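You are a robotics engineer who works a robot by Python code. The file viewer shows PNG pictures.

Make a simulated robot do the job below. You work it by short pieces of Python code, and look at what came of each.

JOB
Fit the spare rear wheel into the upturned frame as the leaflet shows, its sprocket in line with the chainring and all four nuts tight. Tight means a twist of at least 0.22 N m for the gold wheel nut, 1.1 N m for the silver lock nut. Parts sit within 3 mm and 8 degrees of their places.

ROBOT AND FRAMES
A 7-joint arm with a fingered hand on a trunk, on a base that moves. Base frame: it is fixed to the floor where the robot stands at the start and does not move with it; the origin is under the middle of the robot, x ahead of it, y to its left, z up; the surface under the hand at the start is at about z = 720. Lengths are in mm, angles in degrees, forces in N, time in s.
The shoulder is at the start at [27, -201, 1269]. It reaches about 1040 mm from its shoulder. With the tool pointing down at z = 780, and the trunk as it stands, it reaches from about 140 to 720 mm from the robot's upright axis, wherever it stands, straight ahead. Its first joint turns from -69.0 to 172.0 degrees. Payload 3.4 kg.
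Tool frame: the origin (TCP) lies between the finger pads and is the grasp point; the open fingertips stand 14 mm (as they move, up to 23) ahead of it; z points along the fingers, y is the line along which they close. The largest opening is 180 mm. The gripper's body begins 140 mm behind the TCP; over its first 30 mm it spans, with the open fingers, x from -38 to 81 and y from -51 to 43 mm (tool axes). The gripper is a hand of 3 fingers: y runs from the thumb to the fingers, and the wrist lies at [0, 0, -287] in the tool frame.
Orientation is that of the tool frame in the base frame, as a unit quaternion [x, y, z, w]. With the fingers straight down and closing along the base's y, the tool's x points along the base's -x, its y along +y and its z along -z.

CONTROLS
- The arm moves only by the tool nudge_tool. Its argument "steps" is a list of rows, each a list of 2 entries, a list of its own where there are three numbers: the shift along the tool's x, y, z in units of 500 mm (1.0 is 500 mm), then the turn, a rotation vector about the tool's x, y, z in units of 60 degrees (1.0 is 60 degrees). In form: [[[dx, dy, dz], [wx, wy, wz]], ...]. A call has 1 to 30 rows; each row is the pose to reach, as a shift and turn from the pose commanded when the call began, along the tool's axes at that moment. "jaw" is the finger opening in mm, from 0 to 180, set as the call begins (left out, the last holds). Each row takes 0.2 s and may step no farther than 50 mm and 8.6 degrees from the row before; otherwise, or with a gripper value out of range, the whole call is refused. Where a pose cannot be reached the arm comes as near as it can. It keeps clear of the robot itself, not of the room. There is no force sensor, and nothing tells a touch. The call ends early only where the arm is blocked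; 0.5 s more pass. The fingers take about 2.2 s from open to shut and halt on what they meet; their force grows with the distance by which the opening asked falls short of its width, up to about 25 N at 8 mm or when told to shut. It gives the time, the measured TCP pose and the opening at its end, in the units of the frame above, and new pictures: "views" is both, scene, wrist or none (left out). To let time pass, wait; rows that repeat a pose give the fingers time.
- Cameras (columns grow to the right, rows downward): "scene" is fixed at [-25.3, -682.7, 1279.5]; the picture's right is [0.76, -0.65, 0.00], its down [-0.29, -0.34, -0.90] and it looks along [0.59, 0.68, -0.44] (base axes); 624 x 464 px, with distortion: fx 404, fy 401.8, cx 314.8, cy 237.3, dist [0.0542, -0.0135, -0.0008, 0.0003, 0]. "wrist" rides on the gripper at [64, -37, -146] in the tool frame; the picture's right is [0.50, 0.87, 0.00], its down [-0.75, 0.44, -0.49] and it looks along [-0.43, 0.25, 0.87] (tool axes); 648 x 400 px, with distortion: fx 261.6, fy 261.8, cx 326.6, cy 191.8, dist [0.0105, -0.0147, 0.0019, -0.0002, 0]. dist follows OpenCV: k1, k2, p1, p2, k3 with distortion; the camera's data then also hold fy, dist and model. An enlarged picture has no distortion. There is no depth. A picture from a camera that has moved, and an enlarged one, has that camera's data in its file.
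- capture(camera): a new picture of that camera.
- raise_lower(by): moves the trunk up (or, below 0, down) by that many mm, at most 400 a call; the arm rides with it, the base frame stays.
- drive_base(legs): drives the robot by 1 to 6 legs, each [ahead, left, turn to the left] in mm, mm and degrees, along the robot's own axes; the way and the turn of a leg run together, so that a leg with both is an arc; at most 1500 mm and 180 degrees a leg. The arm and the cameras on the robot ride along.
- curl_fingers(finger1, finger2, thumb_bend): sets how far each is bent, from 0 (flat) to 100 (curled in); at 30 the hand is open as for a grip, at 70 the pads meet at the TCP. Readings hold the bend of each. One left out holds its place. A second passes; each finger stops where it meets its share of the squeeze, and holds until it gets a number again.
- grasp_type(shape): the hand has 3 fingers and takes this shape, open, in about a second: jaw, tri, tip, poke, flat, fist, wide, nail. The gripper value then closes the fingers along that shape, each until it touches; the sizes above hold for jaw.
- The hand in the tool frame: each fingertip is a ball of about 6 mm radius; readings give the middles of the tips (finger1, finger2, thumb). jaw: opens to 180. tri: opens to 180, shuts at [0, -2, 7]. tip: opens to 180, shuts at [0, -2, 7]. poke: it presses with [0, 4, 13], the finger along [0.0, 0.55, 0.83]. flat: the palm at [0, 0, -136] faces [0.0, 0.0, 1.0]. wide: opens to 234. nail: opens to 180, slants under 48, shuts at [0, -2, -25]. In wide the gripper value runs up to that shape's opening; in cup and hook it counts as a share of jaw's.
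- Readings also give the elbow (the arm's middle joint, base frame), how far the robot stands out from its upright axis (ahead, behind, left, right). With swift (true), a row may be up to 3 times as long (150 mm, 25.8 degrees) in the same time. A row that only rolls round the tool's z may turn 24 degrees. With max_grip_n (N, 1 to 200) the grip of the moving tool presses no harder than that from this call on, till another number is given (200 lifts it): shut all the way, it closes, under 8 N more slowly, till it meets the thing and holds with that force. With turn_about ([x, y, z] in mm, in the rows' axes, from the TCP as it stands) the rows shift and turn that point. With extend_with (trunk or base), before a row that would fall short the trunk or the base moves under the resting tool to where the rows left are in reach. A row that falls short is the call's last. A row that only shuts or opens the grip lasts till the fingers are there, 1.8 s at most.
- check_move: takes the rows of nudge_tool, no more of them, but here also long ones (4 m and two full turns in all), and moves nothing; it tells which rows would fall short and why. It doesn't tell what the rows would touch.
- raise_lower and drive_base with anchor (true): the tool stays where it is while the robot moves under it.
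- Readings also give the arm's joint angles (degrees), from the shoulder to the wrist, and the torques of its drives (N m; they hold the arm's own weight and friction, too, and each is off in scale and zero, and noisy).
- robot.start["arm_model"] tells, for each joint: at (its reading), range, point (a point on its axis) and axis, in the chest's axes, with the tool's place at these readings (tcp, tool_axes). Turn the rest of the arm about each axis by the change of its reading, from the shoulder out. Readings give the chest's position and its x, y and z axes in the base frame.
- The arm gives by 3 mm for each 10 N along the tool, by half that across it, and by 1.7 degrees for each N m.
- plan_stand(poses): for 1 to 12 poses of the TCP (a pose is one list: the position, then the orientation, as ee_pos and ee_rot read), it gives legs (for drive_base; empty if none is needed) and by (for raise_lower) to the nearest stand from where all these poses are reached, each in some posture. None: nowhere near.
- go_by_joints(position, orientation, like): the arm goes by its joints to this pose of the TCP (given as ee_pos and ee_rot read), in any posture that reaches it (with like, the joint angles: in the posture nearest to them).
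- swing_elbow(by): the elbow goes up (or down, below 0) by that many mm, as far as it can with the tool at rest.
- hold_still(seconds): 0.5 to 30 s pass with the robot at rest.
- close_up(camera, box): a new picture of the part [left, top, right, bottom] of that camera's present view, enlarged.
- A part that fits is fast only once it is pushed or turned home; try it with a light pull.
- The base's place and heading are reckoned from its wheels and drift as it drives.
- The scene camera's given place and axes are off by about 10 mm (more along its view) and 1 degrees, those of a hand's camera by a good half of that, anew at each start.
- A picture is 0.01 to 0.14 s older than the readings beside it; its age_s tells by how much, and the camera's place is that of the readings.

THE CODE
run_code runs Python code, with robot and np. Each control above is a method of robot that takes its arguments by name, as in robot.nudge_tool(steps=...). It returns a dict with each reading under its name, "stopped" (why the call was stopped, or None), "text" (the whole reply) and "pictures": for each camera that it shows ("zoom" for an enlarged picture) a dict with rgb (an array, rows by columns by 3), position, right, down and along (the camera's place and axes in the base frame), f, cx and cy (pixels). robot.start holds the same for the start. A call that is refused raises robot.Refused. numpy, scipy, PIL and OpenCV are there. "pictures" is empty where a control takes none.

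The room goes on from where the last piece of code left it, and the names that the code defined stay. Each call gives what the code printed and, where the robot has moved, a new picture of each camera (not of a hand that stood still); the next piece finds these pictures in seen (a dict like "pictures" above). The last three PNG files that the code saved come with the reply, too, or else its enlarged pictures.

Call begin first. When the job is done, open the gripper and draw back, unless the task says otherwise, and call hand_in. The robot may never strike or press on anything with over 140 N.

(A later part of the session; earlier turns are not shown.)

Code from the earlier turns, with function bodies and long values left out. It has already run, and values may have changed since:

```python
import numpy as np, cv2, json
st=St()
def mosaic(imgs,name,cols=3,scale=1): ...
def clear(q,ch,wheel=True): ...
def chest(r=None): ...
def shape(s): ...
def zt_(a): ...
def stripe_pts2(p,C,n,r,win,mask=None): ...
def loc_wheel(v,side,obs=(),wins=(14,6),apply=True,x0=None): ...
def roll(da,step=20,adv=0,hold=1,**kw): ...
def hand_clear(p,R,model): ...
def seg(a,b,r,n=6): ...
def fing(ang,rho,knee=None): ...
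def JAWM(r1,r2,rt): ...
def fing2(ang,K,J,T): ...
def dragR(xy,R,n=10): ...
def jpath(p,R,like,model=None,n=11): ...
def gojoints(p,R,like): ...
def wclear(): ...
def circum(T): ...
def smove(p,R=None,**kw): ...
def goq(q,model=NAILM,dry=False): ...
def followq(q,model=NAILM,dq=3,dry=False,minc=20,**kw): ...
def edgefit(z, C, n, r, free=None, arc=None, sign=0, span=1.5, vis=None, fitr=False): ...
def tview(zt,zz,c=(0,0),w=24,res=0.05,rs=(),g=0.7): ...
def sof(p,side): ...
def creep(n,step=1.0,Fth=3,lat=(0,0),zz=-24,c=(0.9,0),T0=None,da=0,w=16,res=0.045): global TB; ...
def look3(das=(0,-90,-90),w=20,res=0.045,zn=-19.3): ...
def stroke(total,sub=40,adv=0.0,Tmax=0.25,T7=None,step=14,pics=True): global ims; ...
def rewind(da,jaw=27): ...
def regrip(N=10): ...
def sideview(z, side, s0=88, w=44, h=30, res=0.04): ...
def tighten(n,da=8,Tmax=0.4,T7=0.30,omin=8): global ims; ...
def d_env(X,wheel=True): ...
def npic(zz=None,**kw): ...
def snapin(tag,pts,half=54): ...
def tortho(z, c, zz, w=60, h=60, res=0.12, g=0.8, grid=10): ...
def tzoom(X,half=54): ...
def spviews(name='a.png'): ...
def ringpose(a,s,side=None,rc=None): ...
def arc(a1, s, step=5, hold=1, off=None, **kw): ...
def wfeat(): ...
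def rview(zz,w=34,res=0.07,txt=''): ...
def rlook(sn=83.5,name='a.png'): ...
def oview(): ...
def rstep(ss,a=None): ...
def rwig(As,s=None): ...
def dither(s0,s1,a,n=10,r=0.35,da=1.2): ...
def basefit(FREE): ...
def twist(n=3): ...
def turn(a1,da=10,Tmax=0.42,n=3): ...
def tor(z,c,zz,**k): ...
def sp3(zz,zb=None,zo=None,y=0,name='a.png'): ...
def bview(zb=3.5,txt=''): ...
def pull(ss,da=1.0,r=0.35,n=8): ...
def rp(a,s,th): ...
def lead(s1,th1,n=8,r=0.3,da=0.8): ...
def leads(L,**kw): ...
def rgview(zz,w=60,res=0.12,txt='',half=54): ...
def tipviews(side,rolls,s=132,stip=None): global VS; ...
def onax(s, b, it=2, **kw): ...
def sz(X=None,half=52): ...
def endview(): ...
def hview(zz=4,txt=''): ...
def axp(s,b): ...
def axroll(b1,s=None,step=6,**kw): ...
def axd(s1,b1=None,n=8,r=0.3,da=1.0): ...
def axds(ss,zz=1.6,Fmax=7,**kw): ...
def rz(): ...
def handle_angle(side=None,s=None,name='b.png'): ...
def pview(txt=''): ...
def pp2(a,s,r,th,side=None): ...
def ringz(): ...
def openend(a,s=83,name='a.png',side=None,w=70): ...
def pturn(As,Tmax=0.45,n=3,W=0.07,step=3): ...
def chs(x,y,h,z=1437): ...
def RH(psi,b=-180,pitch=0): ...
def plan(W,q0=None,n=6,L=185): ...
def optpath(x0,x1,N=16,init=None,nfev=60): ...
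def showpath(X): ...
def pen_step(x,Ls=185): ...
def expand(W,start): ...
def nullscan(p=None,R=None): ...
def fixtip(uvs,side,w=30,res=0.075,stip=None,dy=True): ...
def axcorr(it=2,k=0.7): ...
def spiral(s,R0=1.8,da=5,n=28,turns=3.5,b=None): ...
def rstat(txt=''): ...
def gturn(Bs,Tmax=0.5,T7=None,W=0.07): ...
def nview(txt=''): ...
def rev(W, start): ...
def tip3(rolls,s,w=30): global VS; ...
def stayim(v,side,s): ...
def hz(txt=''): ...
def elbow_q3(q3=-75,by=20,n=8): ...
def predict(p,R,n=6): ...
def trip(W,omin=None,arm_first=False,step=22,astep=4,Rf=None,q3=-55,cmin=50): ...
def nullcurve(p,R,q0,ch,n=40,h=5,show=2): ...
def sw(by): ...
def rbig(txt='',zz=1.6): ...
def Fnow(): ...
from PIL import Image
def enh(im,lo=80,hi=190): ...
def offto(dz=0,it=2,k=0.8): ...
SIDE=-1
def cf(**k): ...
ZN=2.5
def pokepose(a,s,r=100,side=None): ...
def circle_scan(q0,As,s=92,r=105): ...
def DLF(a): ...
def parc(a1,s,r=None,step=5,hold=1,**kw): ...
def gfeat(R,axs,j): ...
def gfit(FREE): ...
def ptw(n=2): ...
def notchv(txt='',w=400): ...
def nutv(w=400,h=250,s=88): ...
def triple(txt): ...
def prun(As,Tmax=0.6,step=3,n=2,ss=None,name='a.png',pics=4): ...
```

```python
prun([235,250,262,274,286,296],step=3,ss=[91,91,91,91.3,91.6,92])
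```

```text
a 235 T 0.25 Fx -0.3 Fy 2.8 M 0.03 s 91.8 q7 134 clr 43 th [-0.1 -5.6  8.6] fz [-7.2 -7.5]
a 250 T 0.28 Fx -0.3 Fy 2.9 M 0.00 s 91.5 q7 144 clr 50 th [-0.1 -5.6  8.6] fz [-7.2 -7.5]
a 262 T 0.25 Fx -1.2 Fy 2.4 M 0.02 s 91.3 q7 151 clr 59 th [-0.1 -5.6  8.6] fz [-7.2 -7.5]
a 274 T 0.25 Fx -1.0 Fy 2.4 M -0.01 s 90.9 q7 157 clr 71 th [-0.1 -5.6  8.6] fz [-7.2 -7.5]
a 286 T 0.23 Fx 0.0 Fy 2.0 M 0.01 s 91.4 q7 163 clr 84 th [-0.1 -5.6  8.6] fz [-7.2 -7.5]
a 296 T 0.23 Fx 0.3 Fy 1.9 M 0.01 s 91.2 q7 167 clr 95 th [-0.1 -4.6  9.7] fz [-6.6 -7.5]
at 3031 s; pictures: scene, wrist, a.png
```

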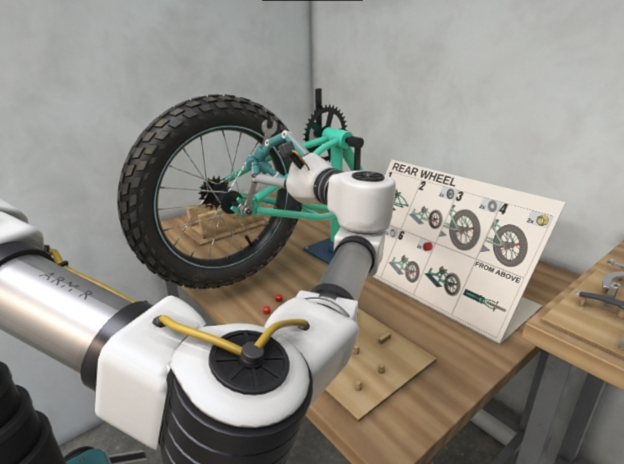

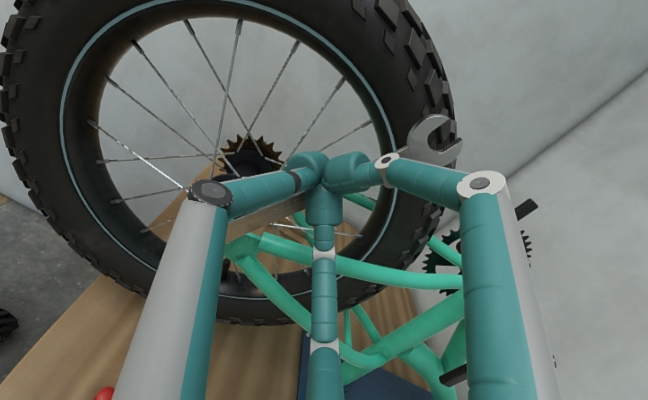

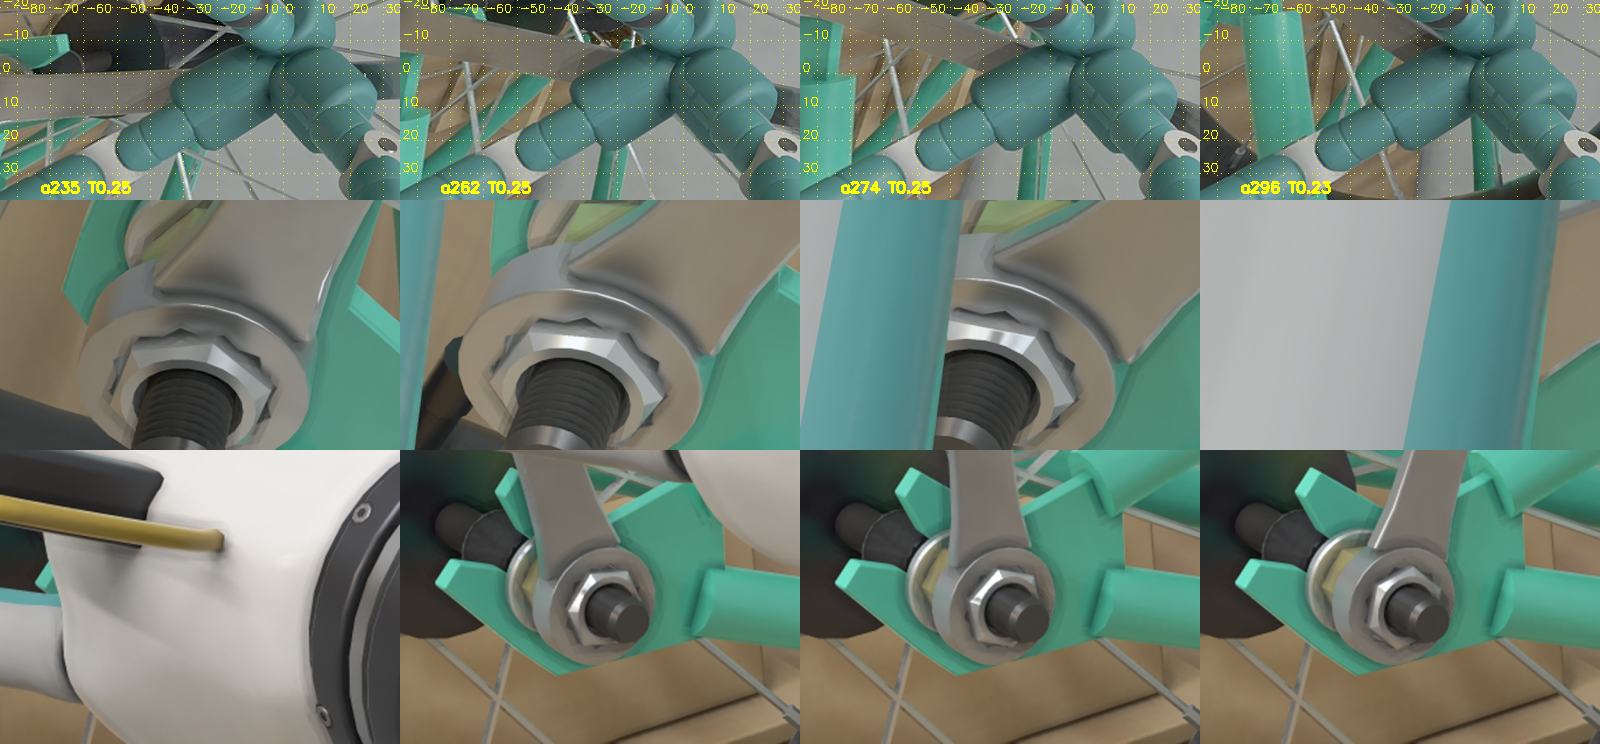

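```python
def unwind(a_to):
    parc(st.a-9,st.s,step=3); parc(st.a,125,hold=0)
    parc(200,122,step=8,hold=0); parc(90,125,step=8,hold=0); parc(a_to,125,step=8,hold=2); print(st.q.round(0))
unwind(-82)
openend(-68,93.5,'a.png'); Image.fromarray(triple('free')).save('b.png')
```

```text
[  33.   38.   -8.   98.  -52.   80. -145.]
shift per mm deeper [0.1 0.5]
shift per mm deeper [0.  0.7]
at 3045 s; pictures: scene, wrist, a.png, b.png
```

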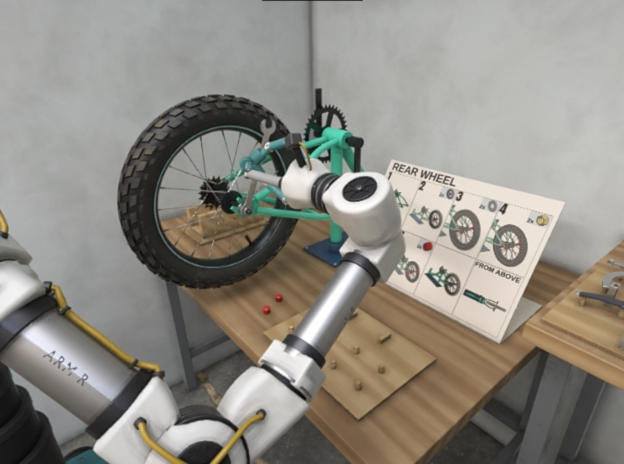

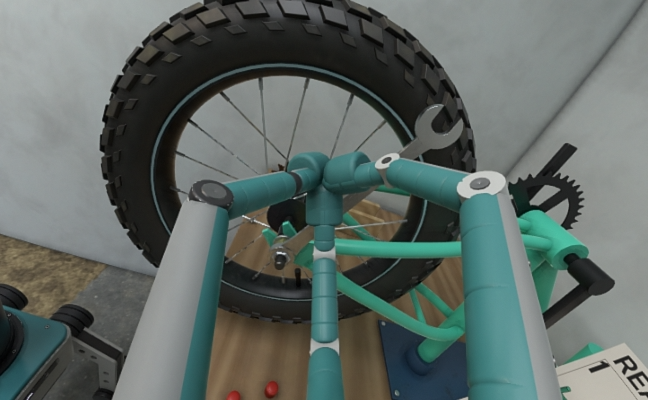

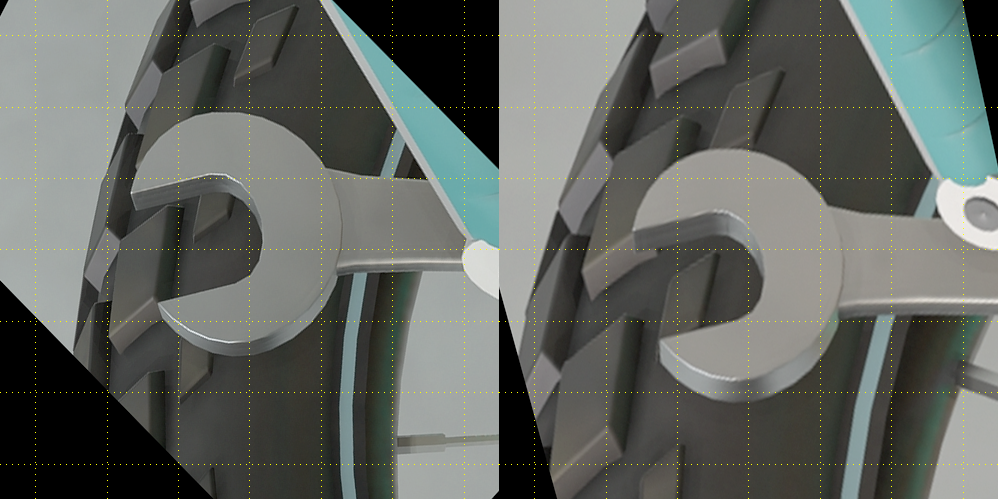

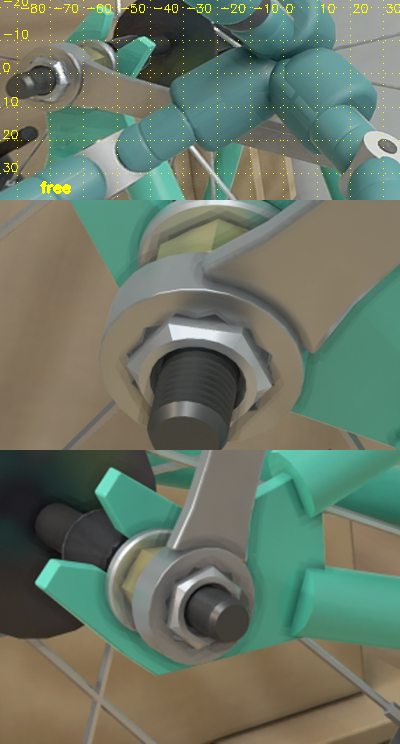

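```python
parc(-77,100); parc(-75,91.3,hold=1)
prun([-68,-62,-55,-45,-35,-26],step=3,ss=[91.3,91.3,91.3,92.3,93.5,94.8])
```

```text
a -68 T 0.03 Fx -0.1 Fy -0.0 M 0.01 s 91.0 q7 -133 clr 110 th [-0.1 -4.6  9.7] fz [-6.6 -6.2]
a -62 T 0.20 Fx 0.5 Fy 1.6 M 0.03 s 91.1 q7 -128 clr 110 th [-0.1 -4.6  9.7] fz [-6.6 -6.2]
a -55 T 0.18 Fx 0.2 Fy 1.3 M 0.02 s 90.7 q7 -123 clr 110 th [-0.1 -4.6  9.7] fz [-6.6 -6.2]
a -45 T 0.19 Fx -0.1 Fy 1.4 M 0.03 s 92.2 q7 -116 clr 111 th [-0.1 -4.6  9.7] fz [-6.6 -6.2]
a -35 T 0.20 Fx -0.1 Fy 1.3 M 0.02 s 93.6 q7 -109 clr 112 th [-0.1 -4.6  9.7] fz [-6.6 -6.2]
a -26 T 0.17 Fx -0.2 Fy 1.0 M 0.02 s 93.3 q7 -103 clr 113 th [-0.1 -4.6  9.7] fz [-6.6 -6.2]
at 3057 s; pictures: scene, wrist, a.png
```

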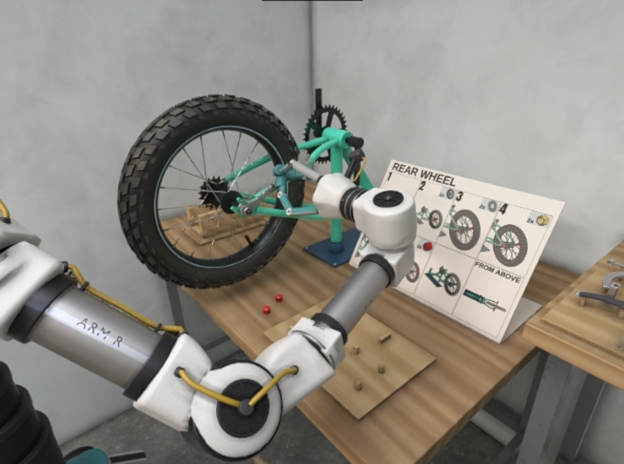

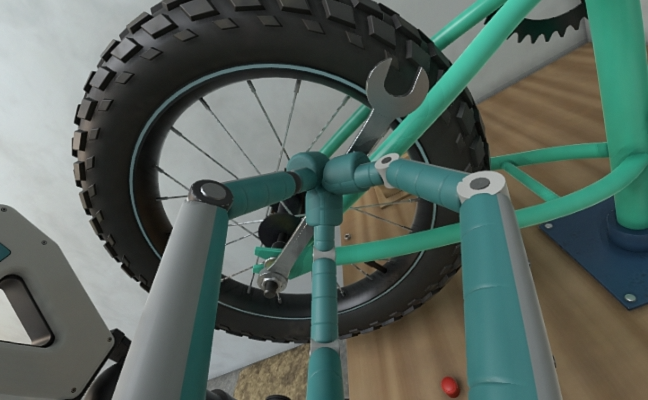

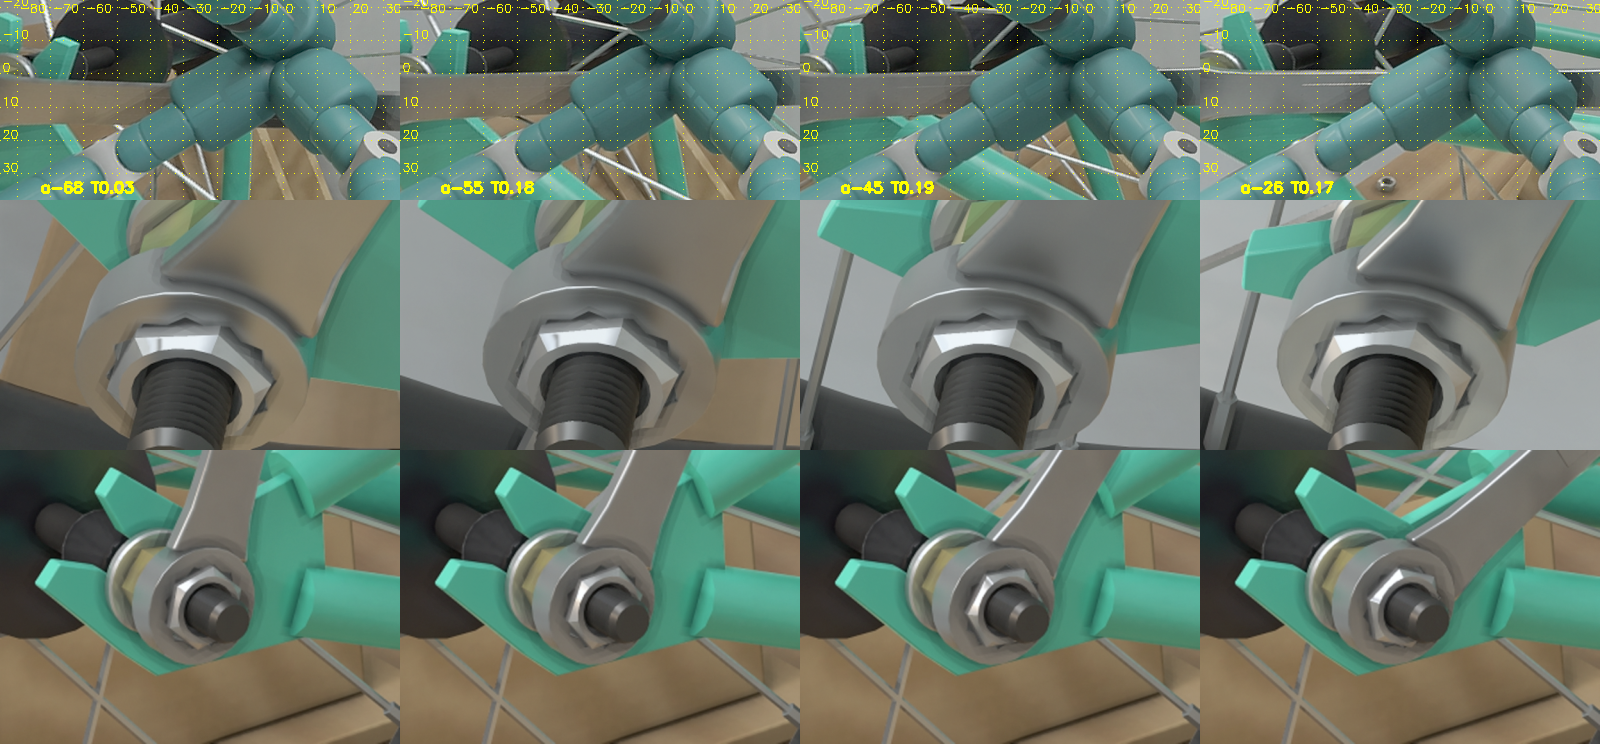

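```python
As=[-20,-15,-10,-5,2,10,17,23,29,35,42,50]
prun(As,step=2.5,ss=[96]*10+[95,93.5],Tmax=0.36)
```

```text
a -20 T 0.19 Fx 0.8 Fy 1.2 M -0.01 s 95.1 q7 -98 clr 113 th [-0.1 -4.6  9.7] fz [-6.6 -6.2]
a -15 T 0.17 Fx 0.6 Fy 1.0 M 0.01 s 94.4 q7 -95 clr 113 th [-0.1 -4.6  9.7] fz [-6.6 -6.2]
a -10 T 0.18 Fx 0.1 Fy 1.0 M 0.01 s 95.2 q7 -91 clr 114 th [-0.1 -4.6  9.7] fz [-6.6 -6.2]
a -5 T 0.18 Fx -0.5 Fy 1.0 M 0.01 s 95.0 q7 -88 clr 114 th [-0.1 -4.6  9.7] fz [-6.6 -6.2]
a 2 T 0.19 Fx 0.4 Fy 1.1 M 0.03 s 95.5 q7 -83 clr 114 th [-0.1 -4.6  9.7] fz [-6.6 -6.2]
a 10 T 0.20 Fx 0.2 Fy 1.3 M 0.00 s 95.5 q7 -77 clr 115 th [-0.1 -4.6  9.7] fz [-6.6 -6.2]
a 17 T 0.18 Fx 0.5 Fy 1.1 M -0.02 s 96.4 q7 -72 clr 116 th [-0.1 -4.6  9.7] fz [-6.6 -6.2]
a 23 T 0.20 Fx -0.1 Fy 1.3 M 0.01 s 94.7 q7 -68 clr 114 th [-0.1 -4.6  9.7] fz [-6.6 -6.2]
a 29 T 0.20 Fx -0.1 Fy 1.3 M -0.01 s 95.4 q7 -63 clr 115 th [-0.1 -4.6  9.7] fz [-6.6 -6.2]
a 35 T 0.20 Fx 0.0 Fy 1.3 M -0.01 s 96.7 q7 -58 clr 115 th [-0.1 -4.6  9.7] fz [-6.6 -6.2]
a 42 T 0.22 Fx 0.1 Fy 1.6 M 0.01 s 95.0 q7 -54 clr 115 th [-0.1 -4.6  9.7] fz [-6.6 -6.2]
a 50 T 0.22 Fx 0.6 Fy 1.7 M 0.03 s 93.6 q7 -48 clr 113 th [-0.1 -4.6  9.7] fz [-6.6 -6.2]
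at 3076 s; pictures: scene, wrist, a.png
```

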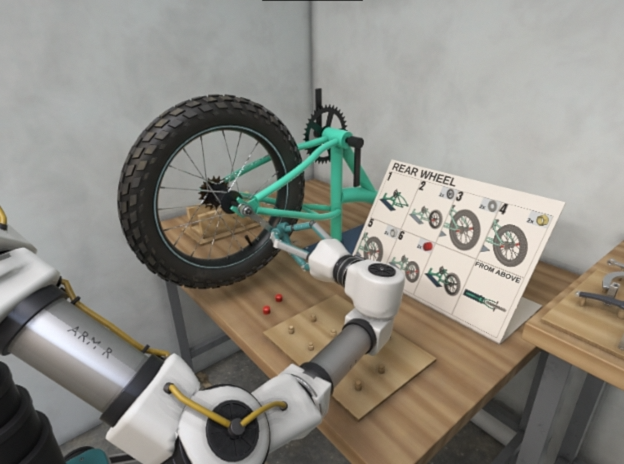

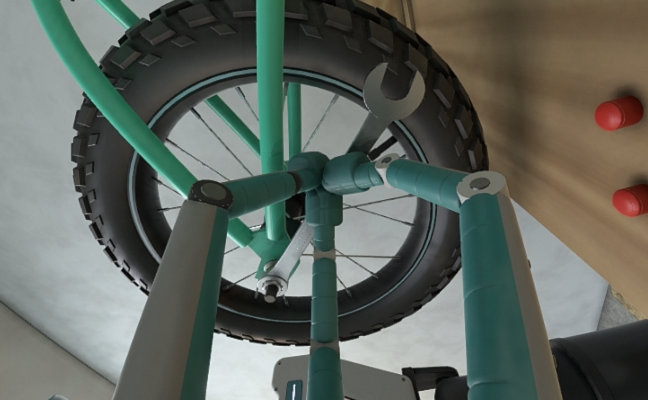

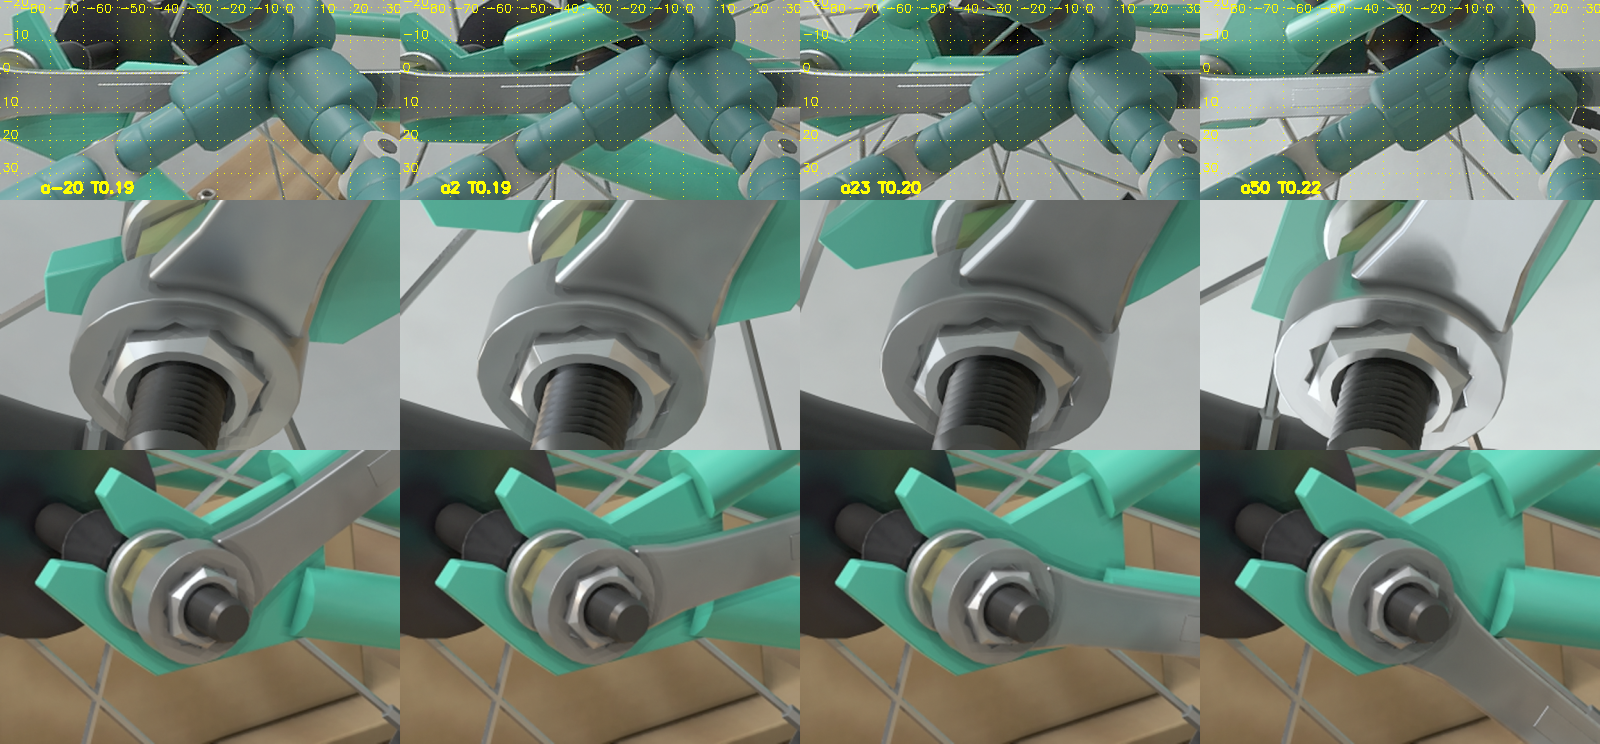

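```python
As=[62,75,90,105,120,135,150,165,180,195]
prun(As,step=4,ss=[92,91,90.5,90.3,90.2,90.2,90.1,90,90,90],Tmax=0.42)
```

```text
a 62 T 0.24 Fx 0.4 Fy 2.0 M -0.00 s 90.7 q7 -38 clr 106 th [-0.1 -4.6  9.7] fz [-6.6 -6.2]
a 75 T 0.23 Fx 0.1 Fy 2.1 M -0.02 s 91.8 q7 -27 clr 97 th [-0.1 -4.6  9.7] fz [-6.6 -6.2]
a 90 T 0.25 Fx 0.9 Fy 2.3 M -0.01 s 89.9 q7 -15 clr 89 th [-0.1 -4.6  9.7] fz [-6.6 -6.2]
a 105 T 0.23 Fx 0.9 Fy 2.4 M 0.00 s 90.4 q7 -3 clr 89 th [-0.1 -4.6  9.7] fz [-6.6 -6.2]
a 120 T 0.23 Fx 0.4 Fy 2.6 M -0.01 s 91.6 q7 9 clr 82 th [-0.1 -4.6  9.7] fz [-6.6 -6.2]
a 135 T 0.23 Fx 0.4 Fy 2.6 M -0.01 s 91.0 q7 22 clr 66 th [-0.1 -4.6  9.7] fz [-6.6 -6.2]
a 150 T 0.19 Fx 0.7 Fy 2.4 M -0.02 s 90.9 q7 35 clr 54 th [ 0.3 -4.8  8.8] fz [-6.6 -6.2]
a 165 T 0.22 Fx -0.1 Fy 2.8 M -0.00 s 92.0 q7 49 clr 45 th [ 0.3 -4.8  8.8] fz [-6.6 -6.2]
a 180 T 0.21 Fx -1.0 Fy 2.7 M 0.00 s 90.6 q7 64 clr 39 th [ 0.3 -4.8  8.8] fz [-6.6 -7.9]
a 195 T 0.25 Fx 0.1 Fy 3.0 M -0.02 s 89.7 q7 81 clr 36 th [ 0.3 -4.8  8.8] fz [-6.6 -5.6]
at 3093 s; pictures: scene, wrist, a.png
```

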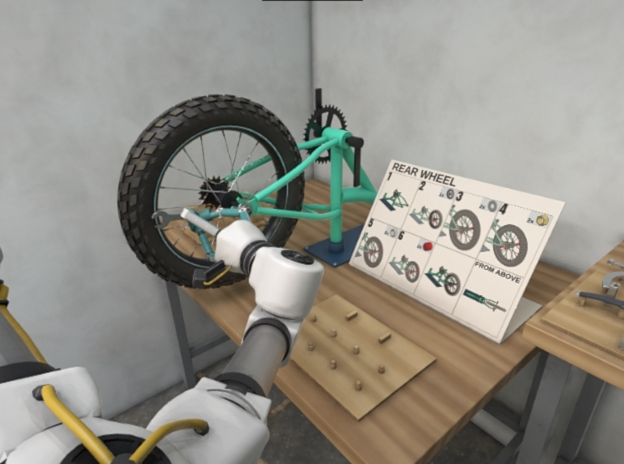

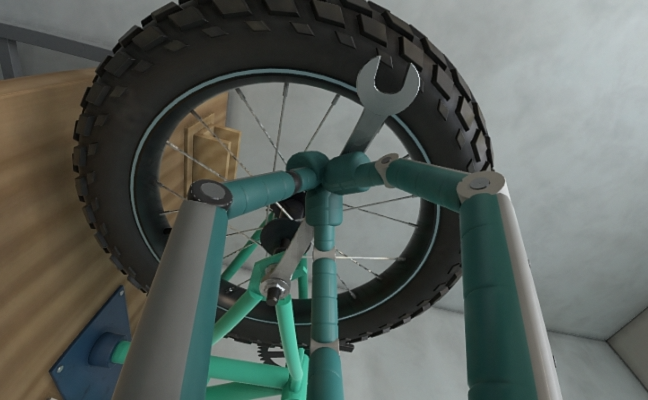

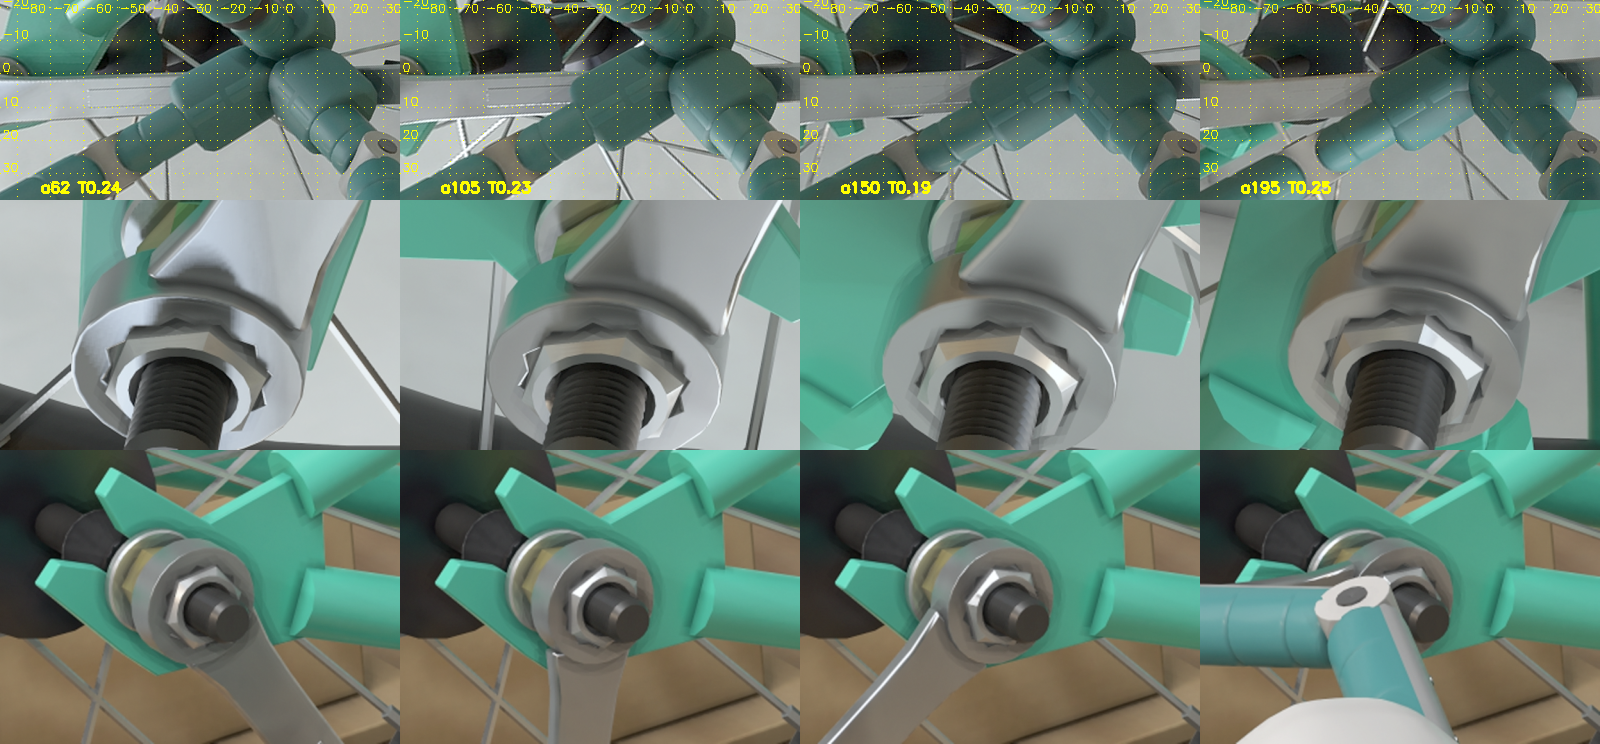

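```python
def prun2(a1,sfun,da=5,Tmax=0.42,name='a.png',pics=4):
    n=int(np.ceil((a1-st.a)/da)); As=np.linspace(st.a,a1,n+1)[1:]; A=[]; out=[]
    k=set(np.unique(np.linspace(0,len(As)-1,min(pics,len(As))).round().astype(int))); stop=False
    for i,a in enumerate(As):
        parc(a,sfun(a),step=2.5,hold=1); t=ptw(1); c=clear(st.q,chest())
        if t[0]>Tmax or t[0]<0.08: t=ptw(3)
        out.append('%.0f:%.2f'%(a,t[0])); stop=t[0]>Tmax or c[0]<22 or abs(t[1])>4.5 or st.q[6]>170
        if i in k or stop: A.append(triple('a%.0f T%.2f'%(a,t[0])))
        if stop: break
    print(' '.join(out)); print('Fx %.1f s %.1f q7 %.0f clr %.0f'%(t[1],sof(st.p,SIDE)-ZN,st.q[6],c[0]),st.r['fingertips'],'STOP' if stop else '')
    mosaic(A[-4:],name,min(4,len(A)),1); return not stop
ok=prun2(296,lambda a:np.interp(a,[195,260,296],[90,90,91]))
```

```text
200:0.20 205:0.23 209:0.28 214:0.26 219:0.27 224:0.24 229:0.25 233:0.28 238:0.20 243:0.24 248:0.27 253:0.26 258:0.25 262:0.29 267:0.21 272:0.28 277:0.22 282:0.24 286:0.23 291:0.21 296:0.23
Fx -1.2 s 90.0 q7 164 clr 96 [[4.5, 0.7, -5.4], [-3.6, -1.2, -5.8], [-0.2, -4.3, 9.6]]
at 3112 s; pictures: scene, wrist, a.png
```

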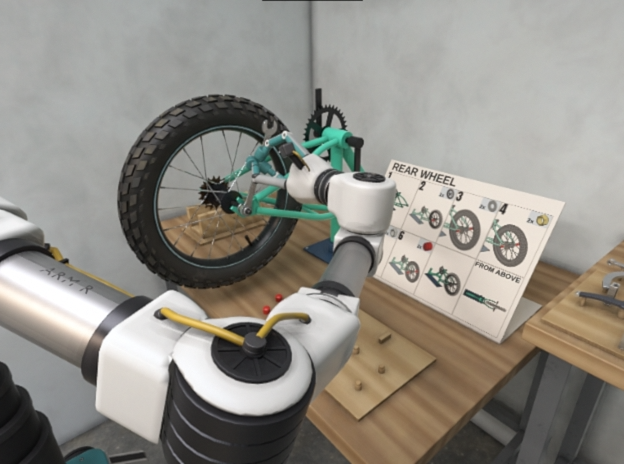

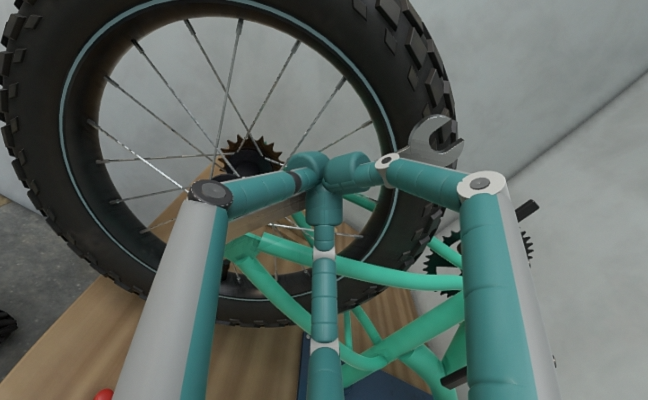

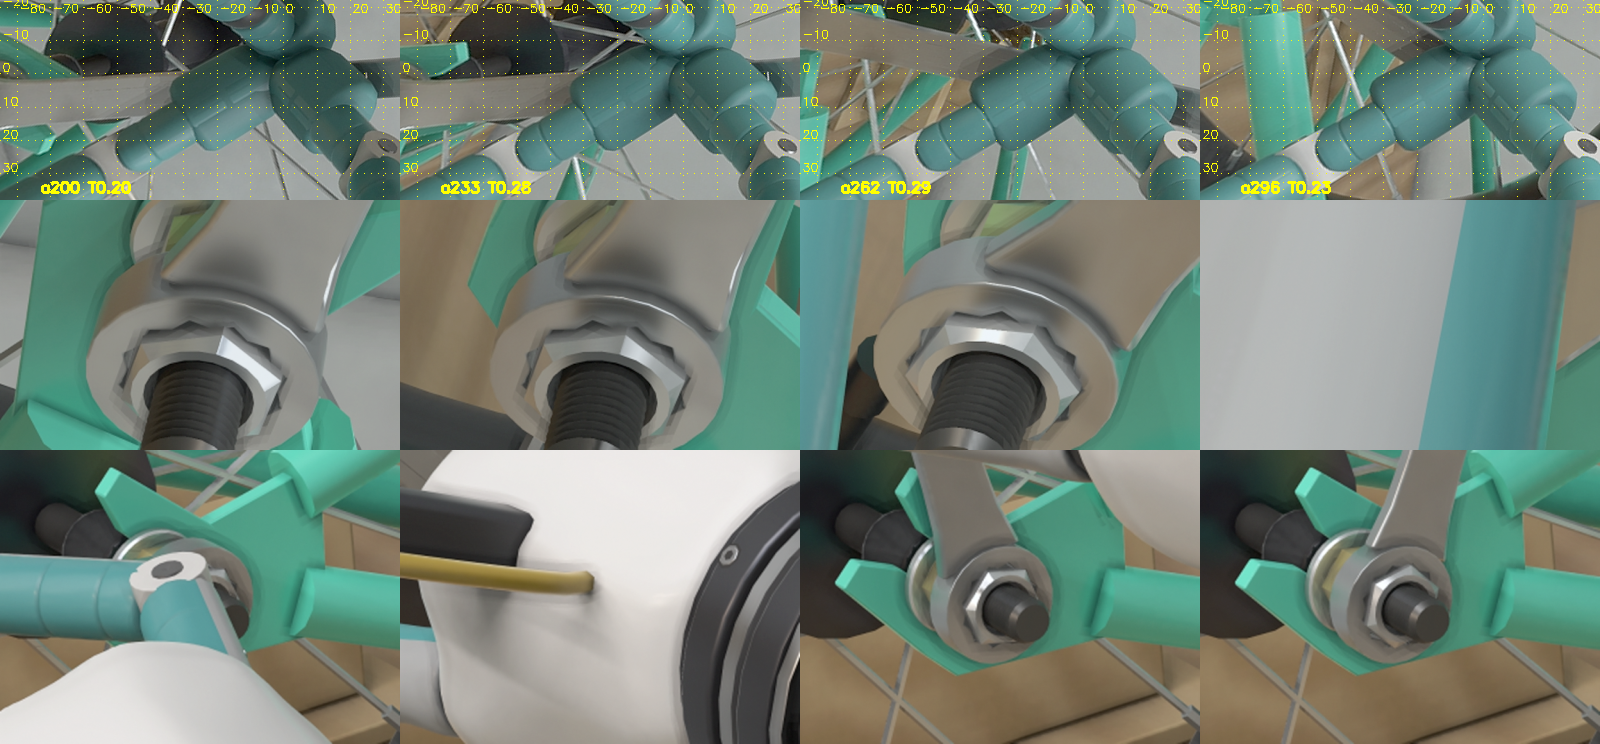

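```python
unwind(-82); shape('poke'); cf(finger1=81,finger2=81); cf(finger1=81,finger2=81)
openend(-68,92.5,'b.png')
parc(-77,100); parc(-75,90.3,hold=1); parc(-66,90.3,step=2.5)
ok=prun2(-25,lambda a:np.interp(a,[-55,-24],[90.3,95.7]))
```

```text
[  34.   42.  -12.   98.  -49.   77. -148.]
{'finger1': 81, 'finger2': 81} [[5.2, 0.4, -20.4], [-4.4, -0.2, -18.4], [0.0, 0.0, 7.8]] [74.0, 74.0, 70.0]
{'finger1': 81, 'finger2': 81} [[4.7, 0.7, -6.2], [-4.7, -0.3, -6.4], [0.4, -2.1, 9.2]] [73.0, 72.0, 70.0]
shift per mm deeper [0.1 0.5]
shift per mm deeper [0.  0.7]
-61:0.21 -57:0.26 -52:0.19 -48:0.19 -43:0.22 -39:0.16 -34:0.15 -30:0.16 -25:0.21
Fx 0.3 s 95.1 q7 -105 clr 114 [[4.5, 0.3, -6.9], [-4.3, -1.3, -6.6], [-0.9, -4.3, 9.3]]
at 3145 s; pictures: scene, wrist, b.png, a.png
```

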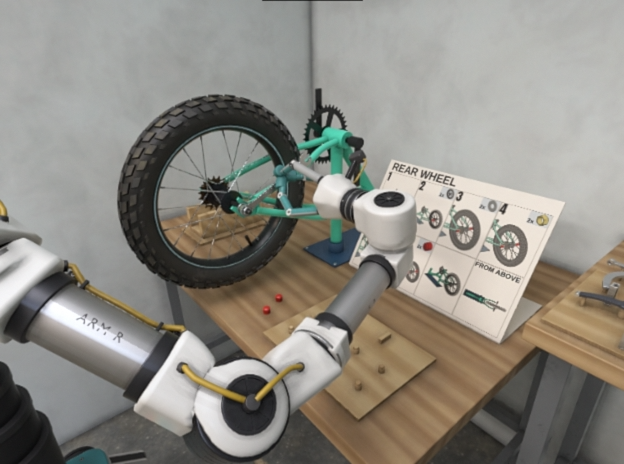

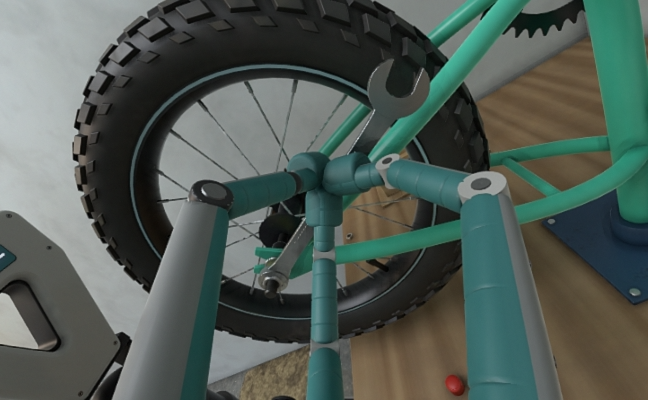

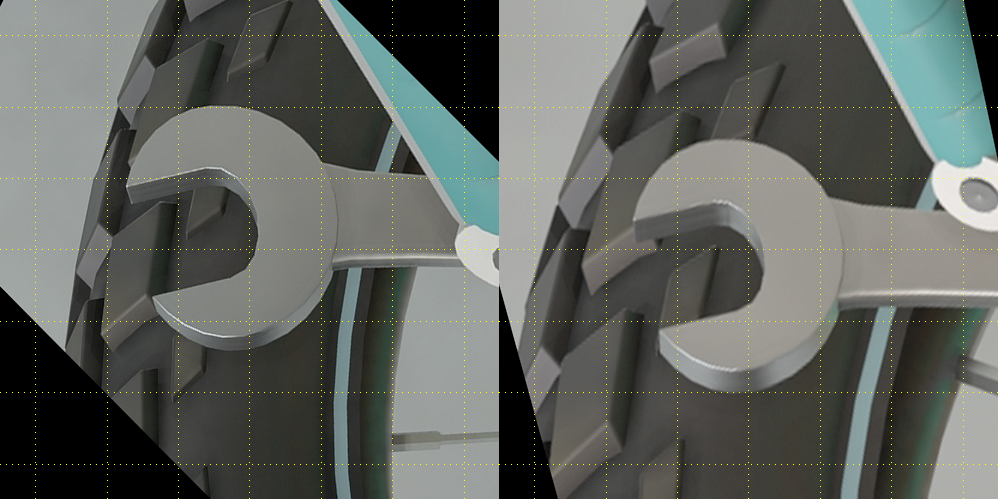

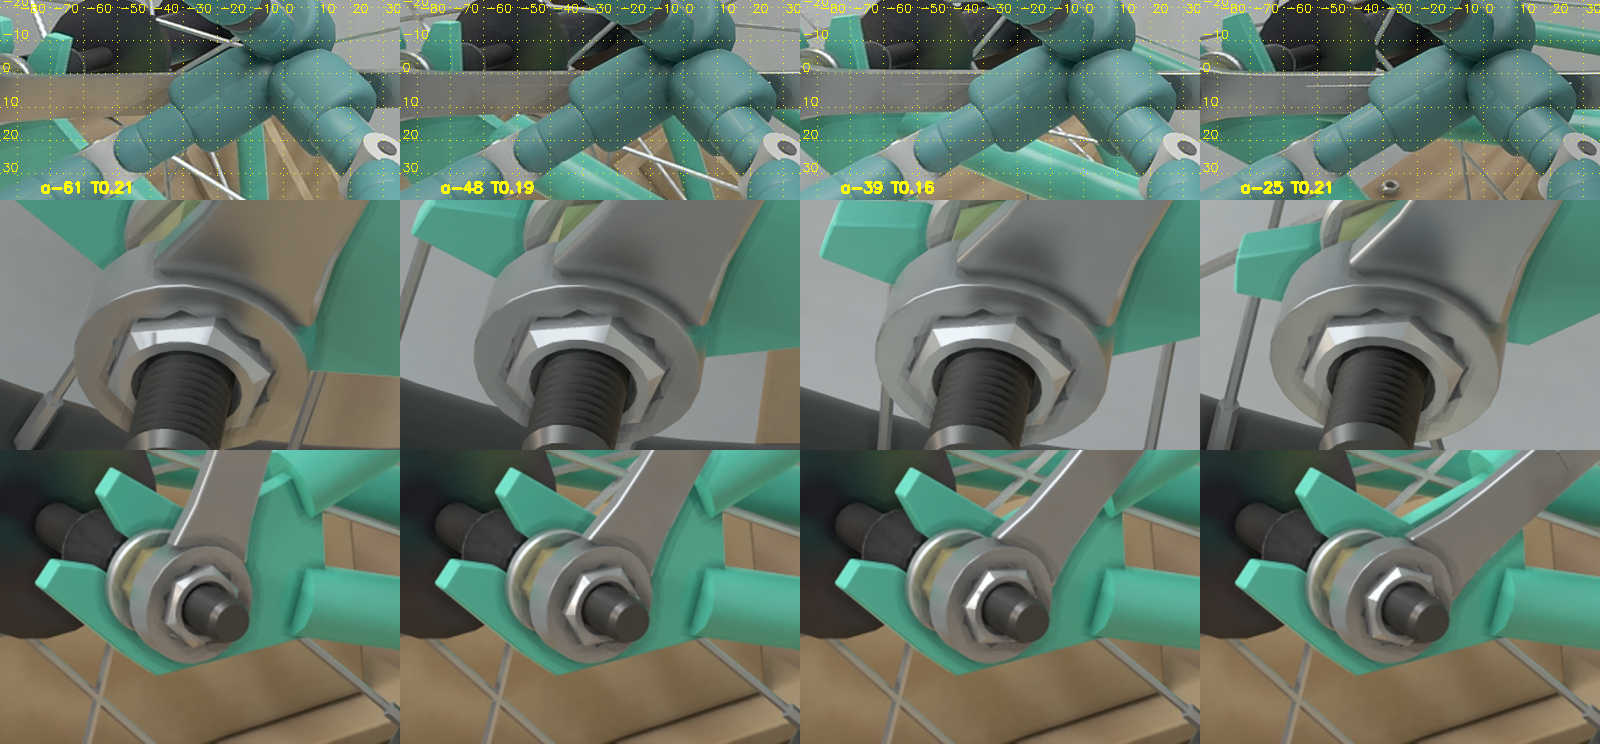

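```python
ok=prun2(50,lambda a:np.interp(a,[-25,35,55],[95.6,95.2,91.5]),Tmax=0.38,name='b.png')
if ok: ok=prun2(180,lambda a:np.interp(a,[50,75,180],[92.3,89.5,89]),Tmax=0.4)
```

```text
-20:0.15 -15:0.23 -10:0.25 -5:0.21 0:0.21 5:0.19 10:0.22 15:0.23 20:0.26 25:0.25 30:0.25 35:0.27 40:0.20 45:0.24 50:0.24
Fx 1.2 s 92.9 q7 -50 clr 112 [[4.5, 0.3, -6.9], [-4.3, -1.3, -6.6], [-0.9, -4.3, 9.3]] 
55:0.27 60:0.21 65:0.23 70:0.22 75:0.25 80:0.21 85:0.26 90:0.25 95:0.24 100:0.20 105:0.20 110:0.21 115:0.20 120:0.21 125:0.20 130:0.22 135:0.21 140:0.20 145:0.22 150:0.26 155:0.24 160:0.24 165:0.21 170:0.23 175:0.20 180:0.17
Fx -1.0 s 90.7 q7 62 clr 39 [[4.5, 0.3, -6.9], [-3.5, -1.6, -7.0], [-0.9, -5.0, 9.6]]
at 3182 s; pictures: scene, wrist, b.png, a.png
```

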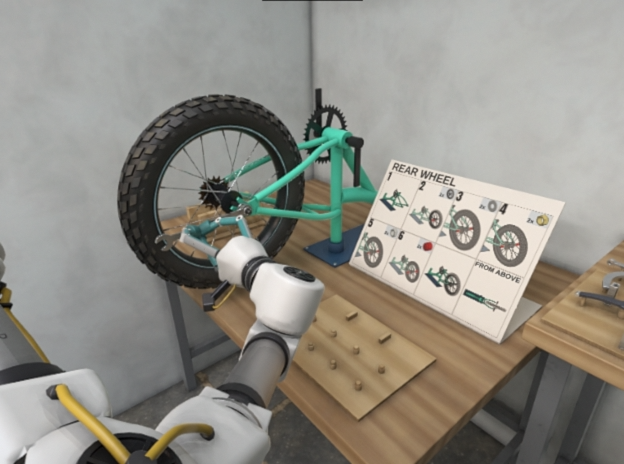

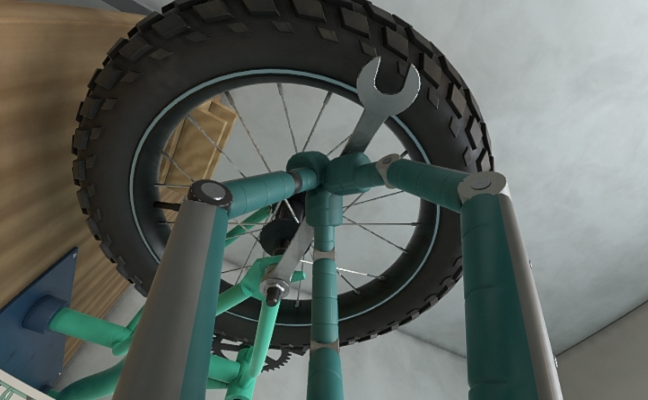

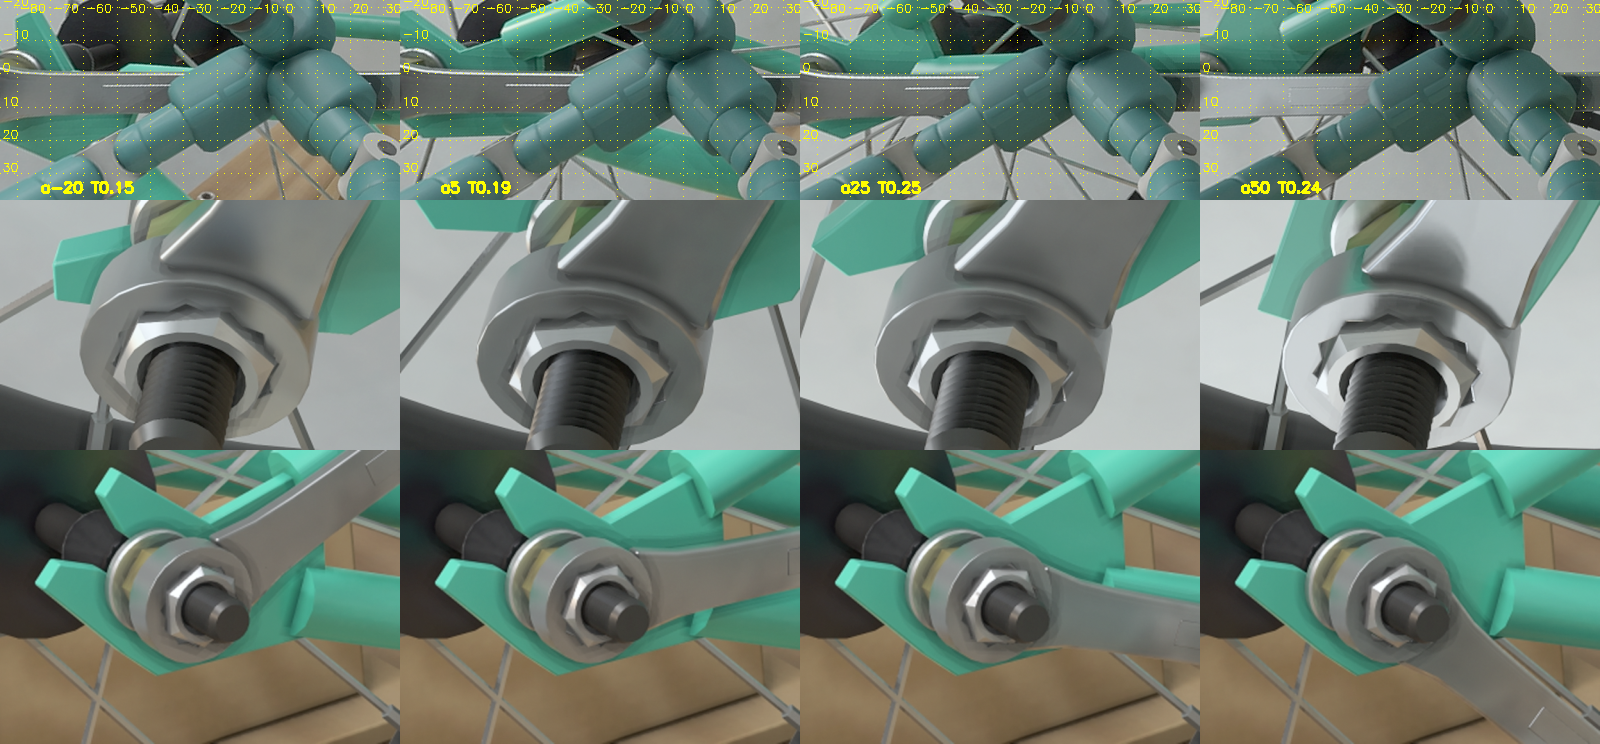

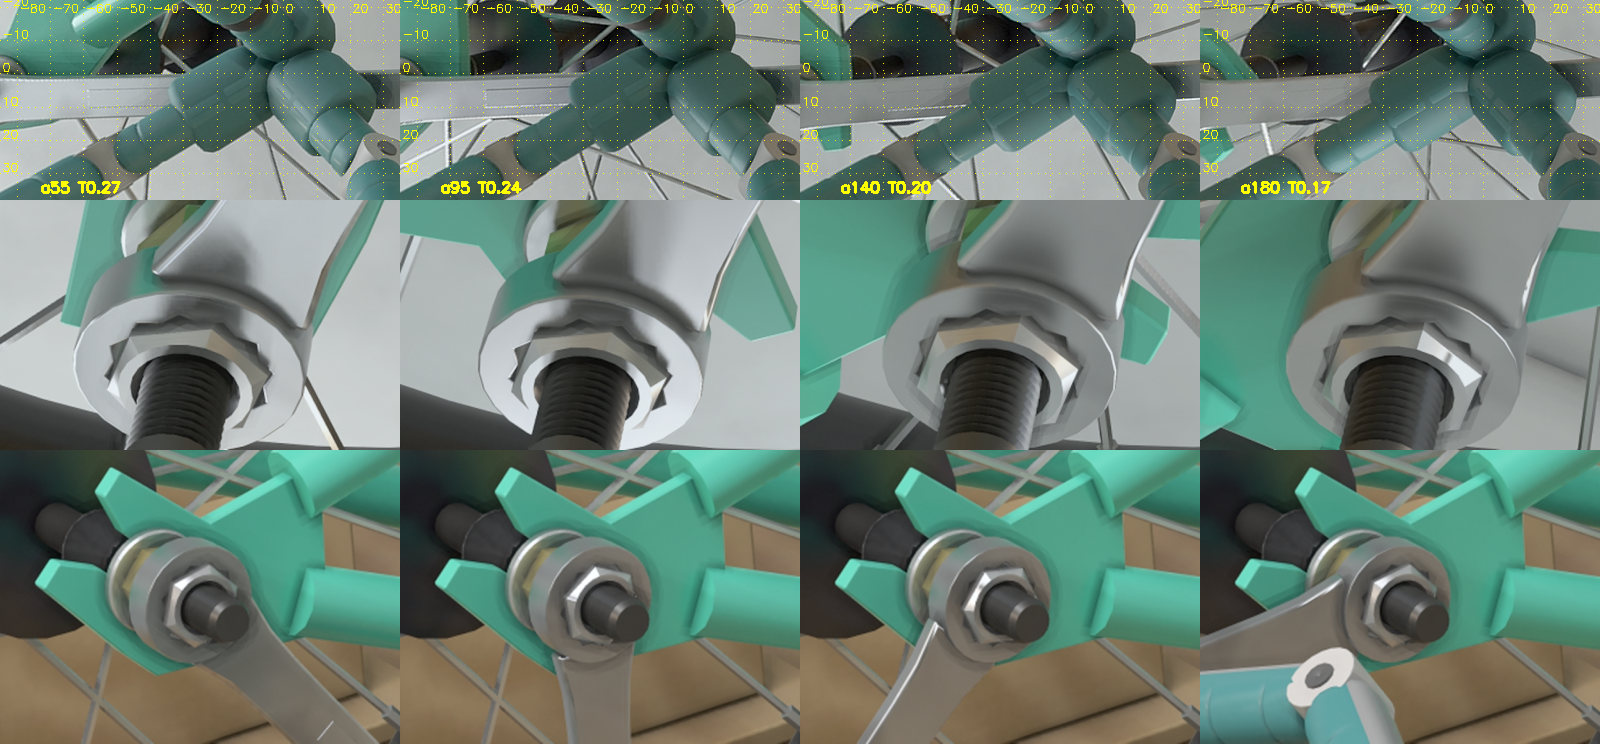

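```python
ok=prun2(296,lambda a:np.interp(a,[195,260,296],[89,89,90]),Tmax=0.4)
```

```text
185:0.19 190:0.29 194:0.27 199:0.29 204:0.29 209:0.21 214:0.31 219:0.34 224:0.24 228:0.27 233:0.30 238:0.22 243:0.27 248:0.27 252:0.25 257:0.29 262:0.25 267:0.26 272:0.23 277:0.28 282:0.23 286:0.24 291:0.20 296:0.25
Fx 0.0 s 88.8 q7 162 clr 94 [[4.5, 0.3, -6.9], [-3.5, -1.6, -7.0], [-0.1, -4.4, 8.9]]
at 3204 s; pictures: scene, wrist, a.png
```

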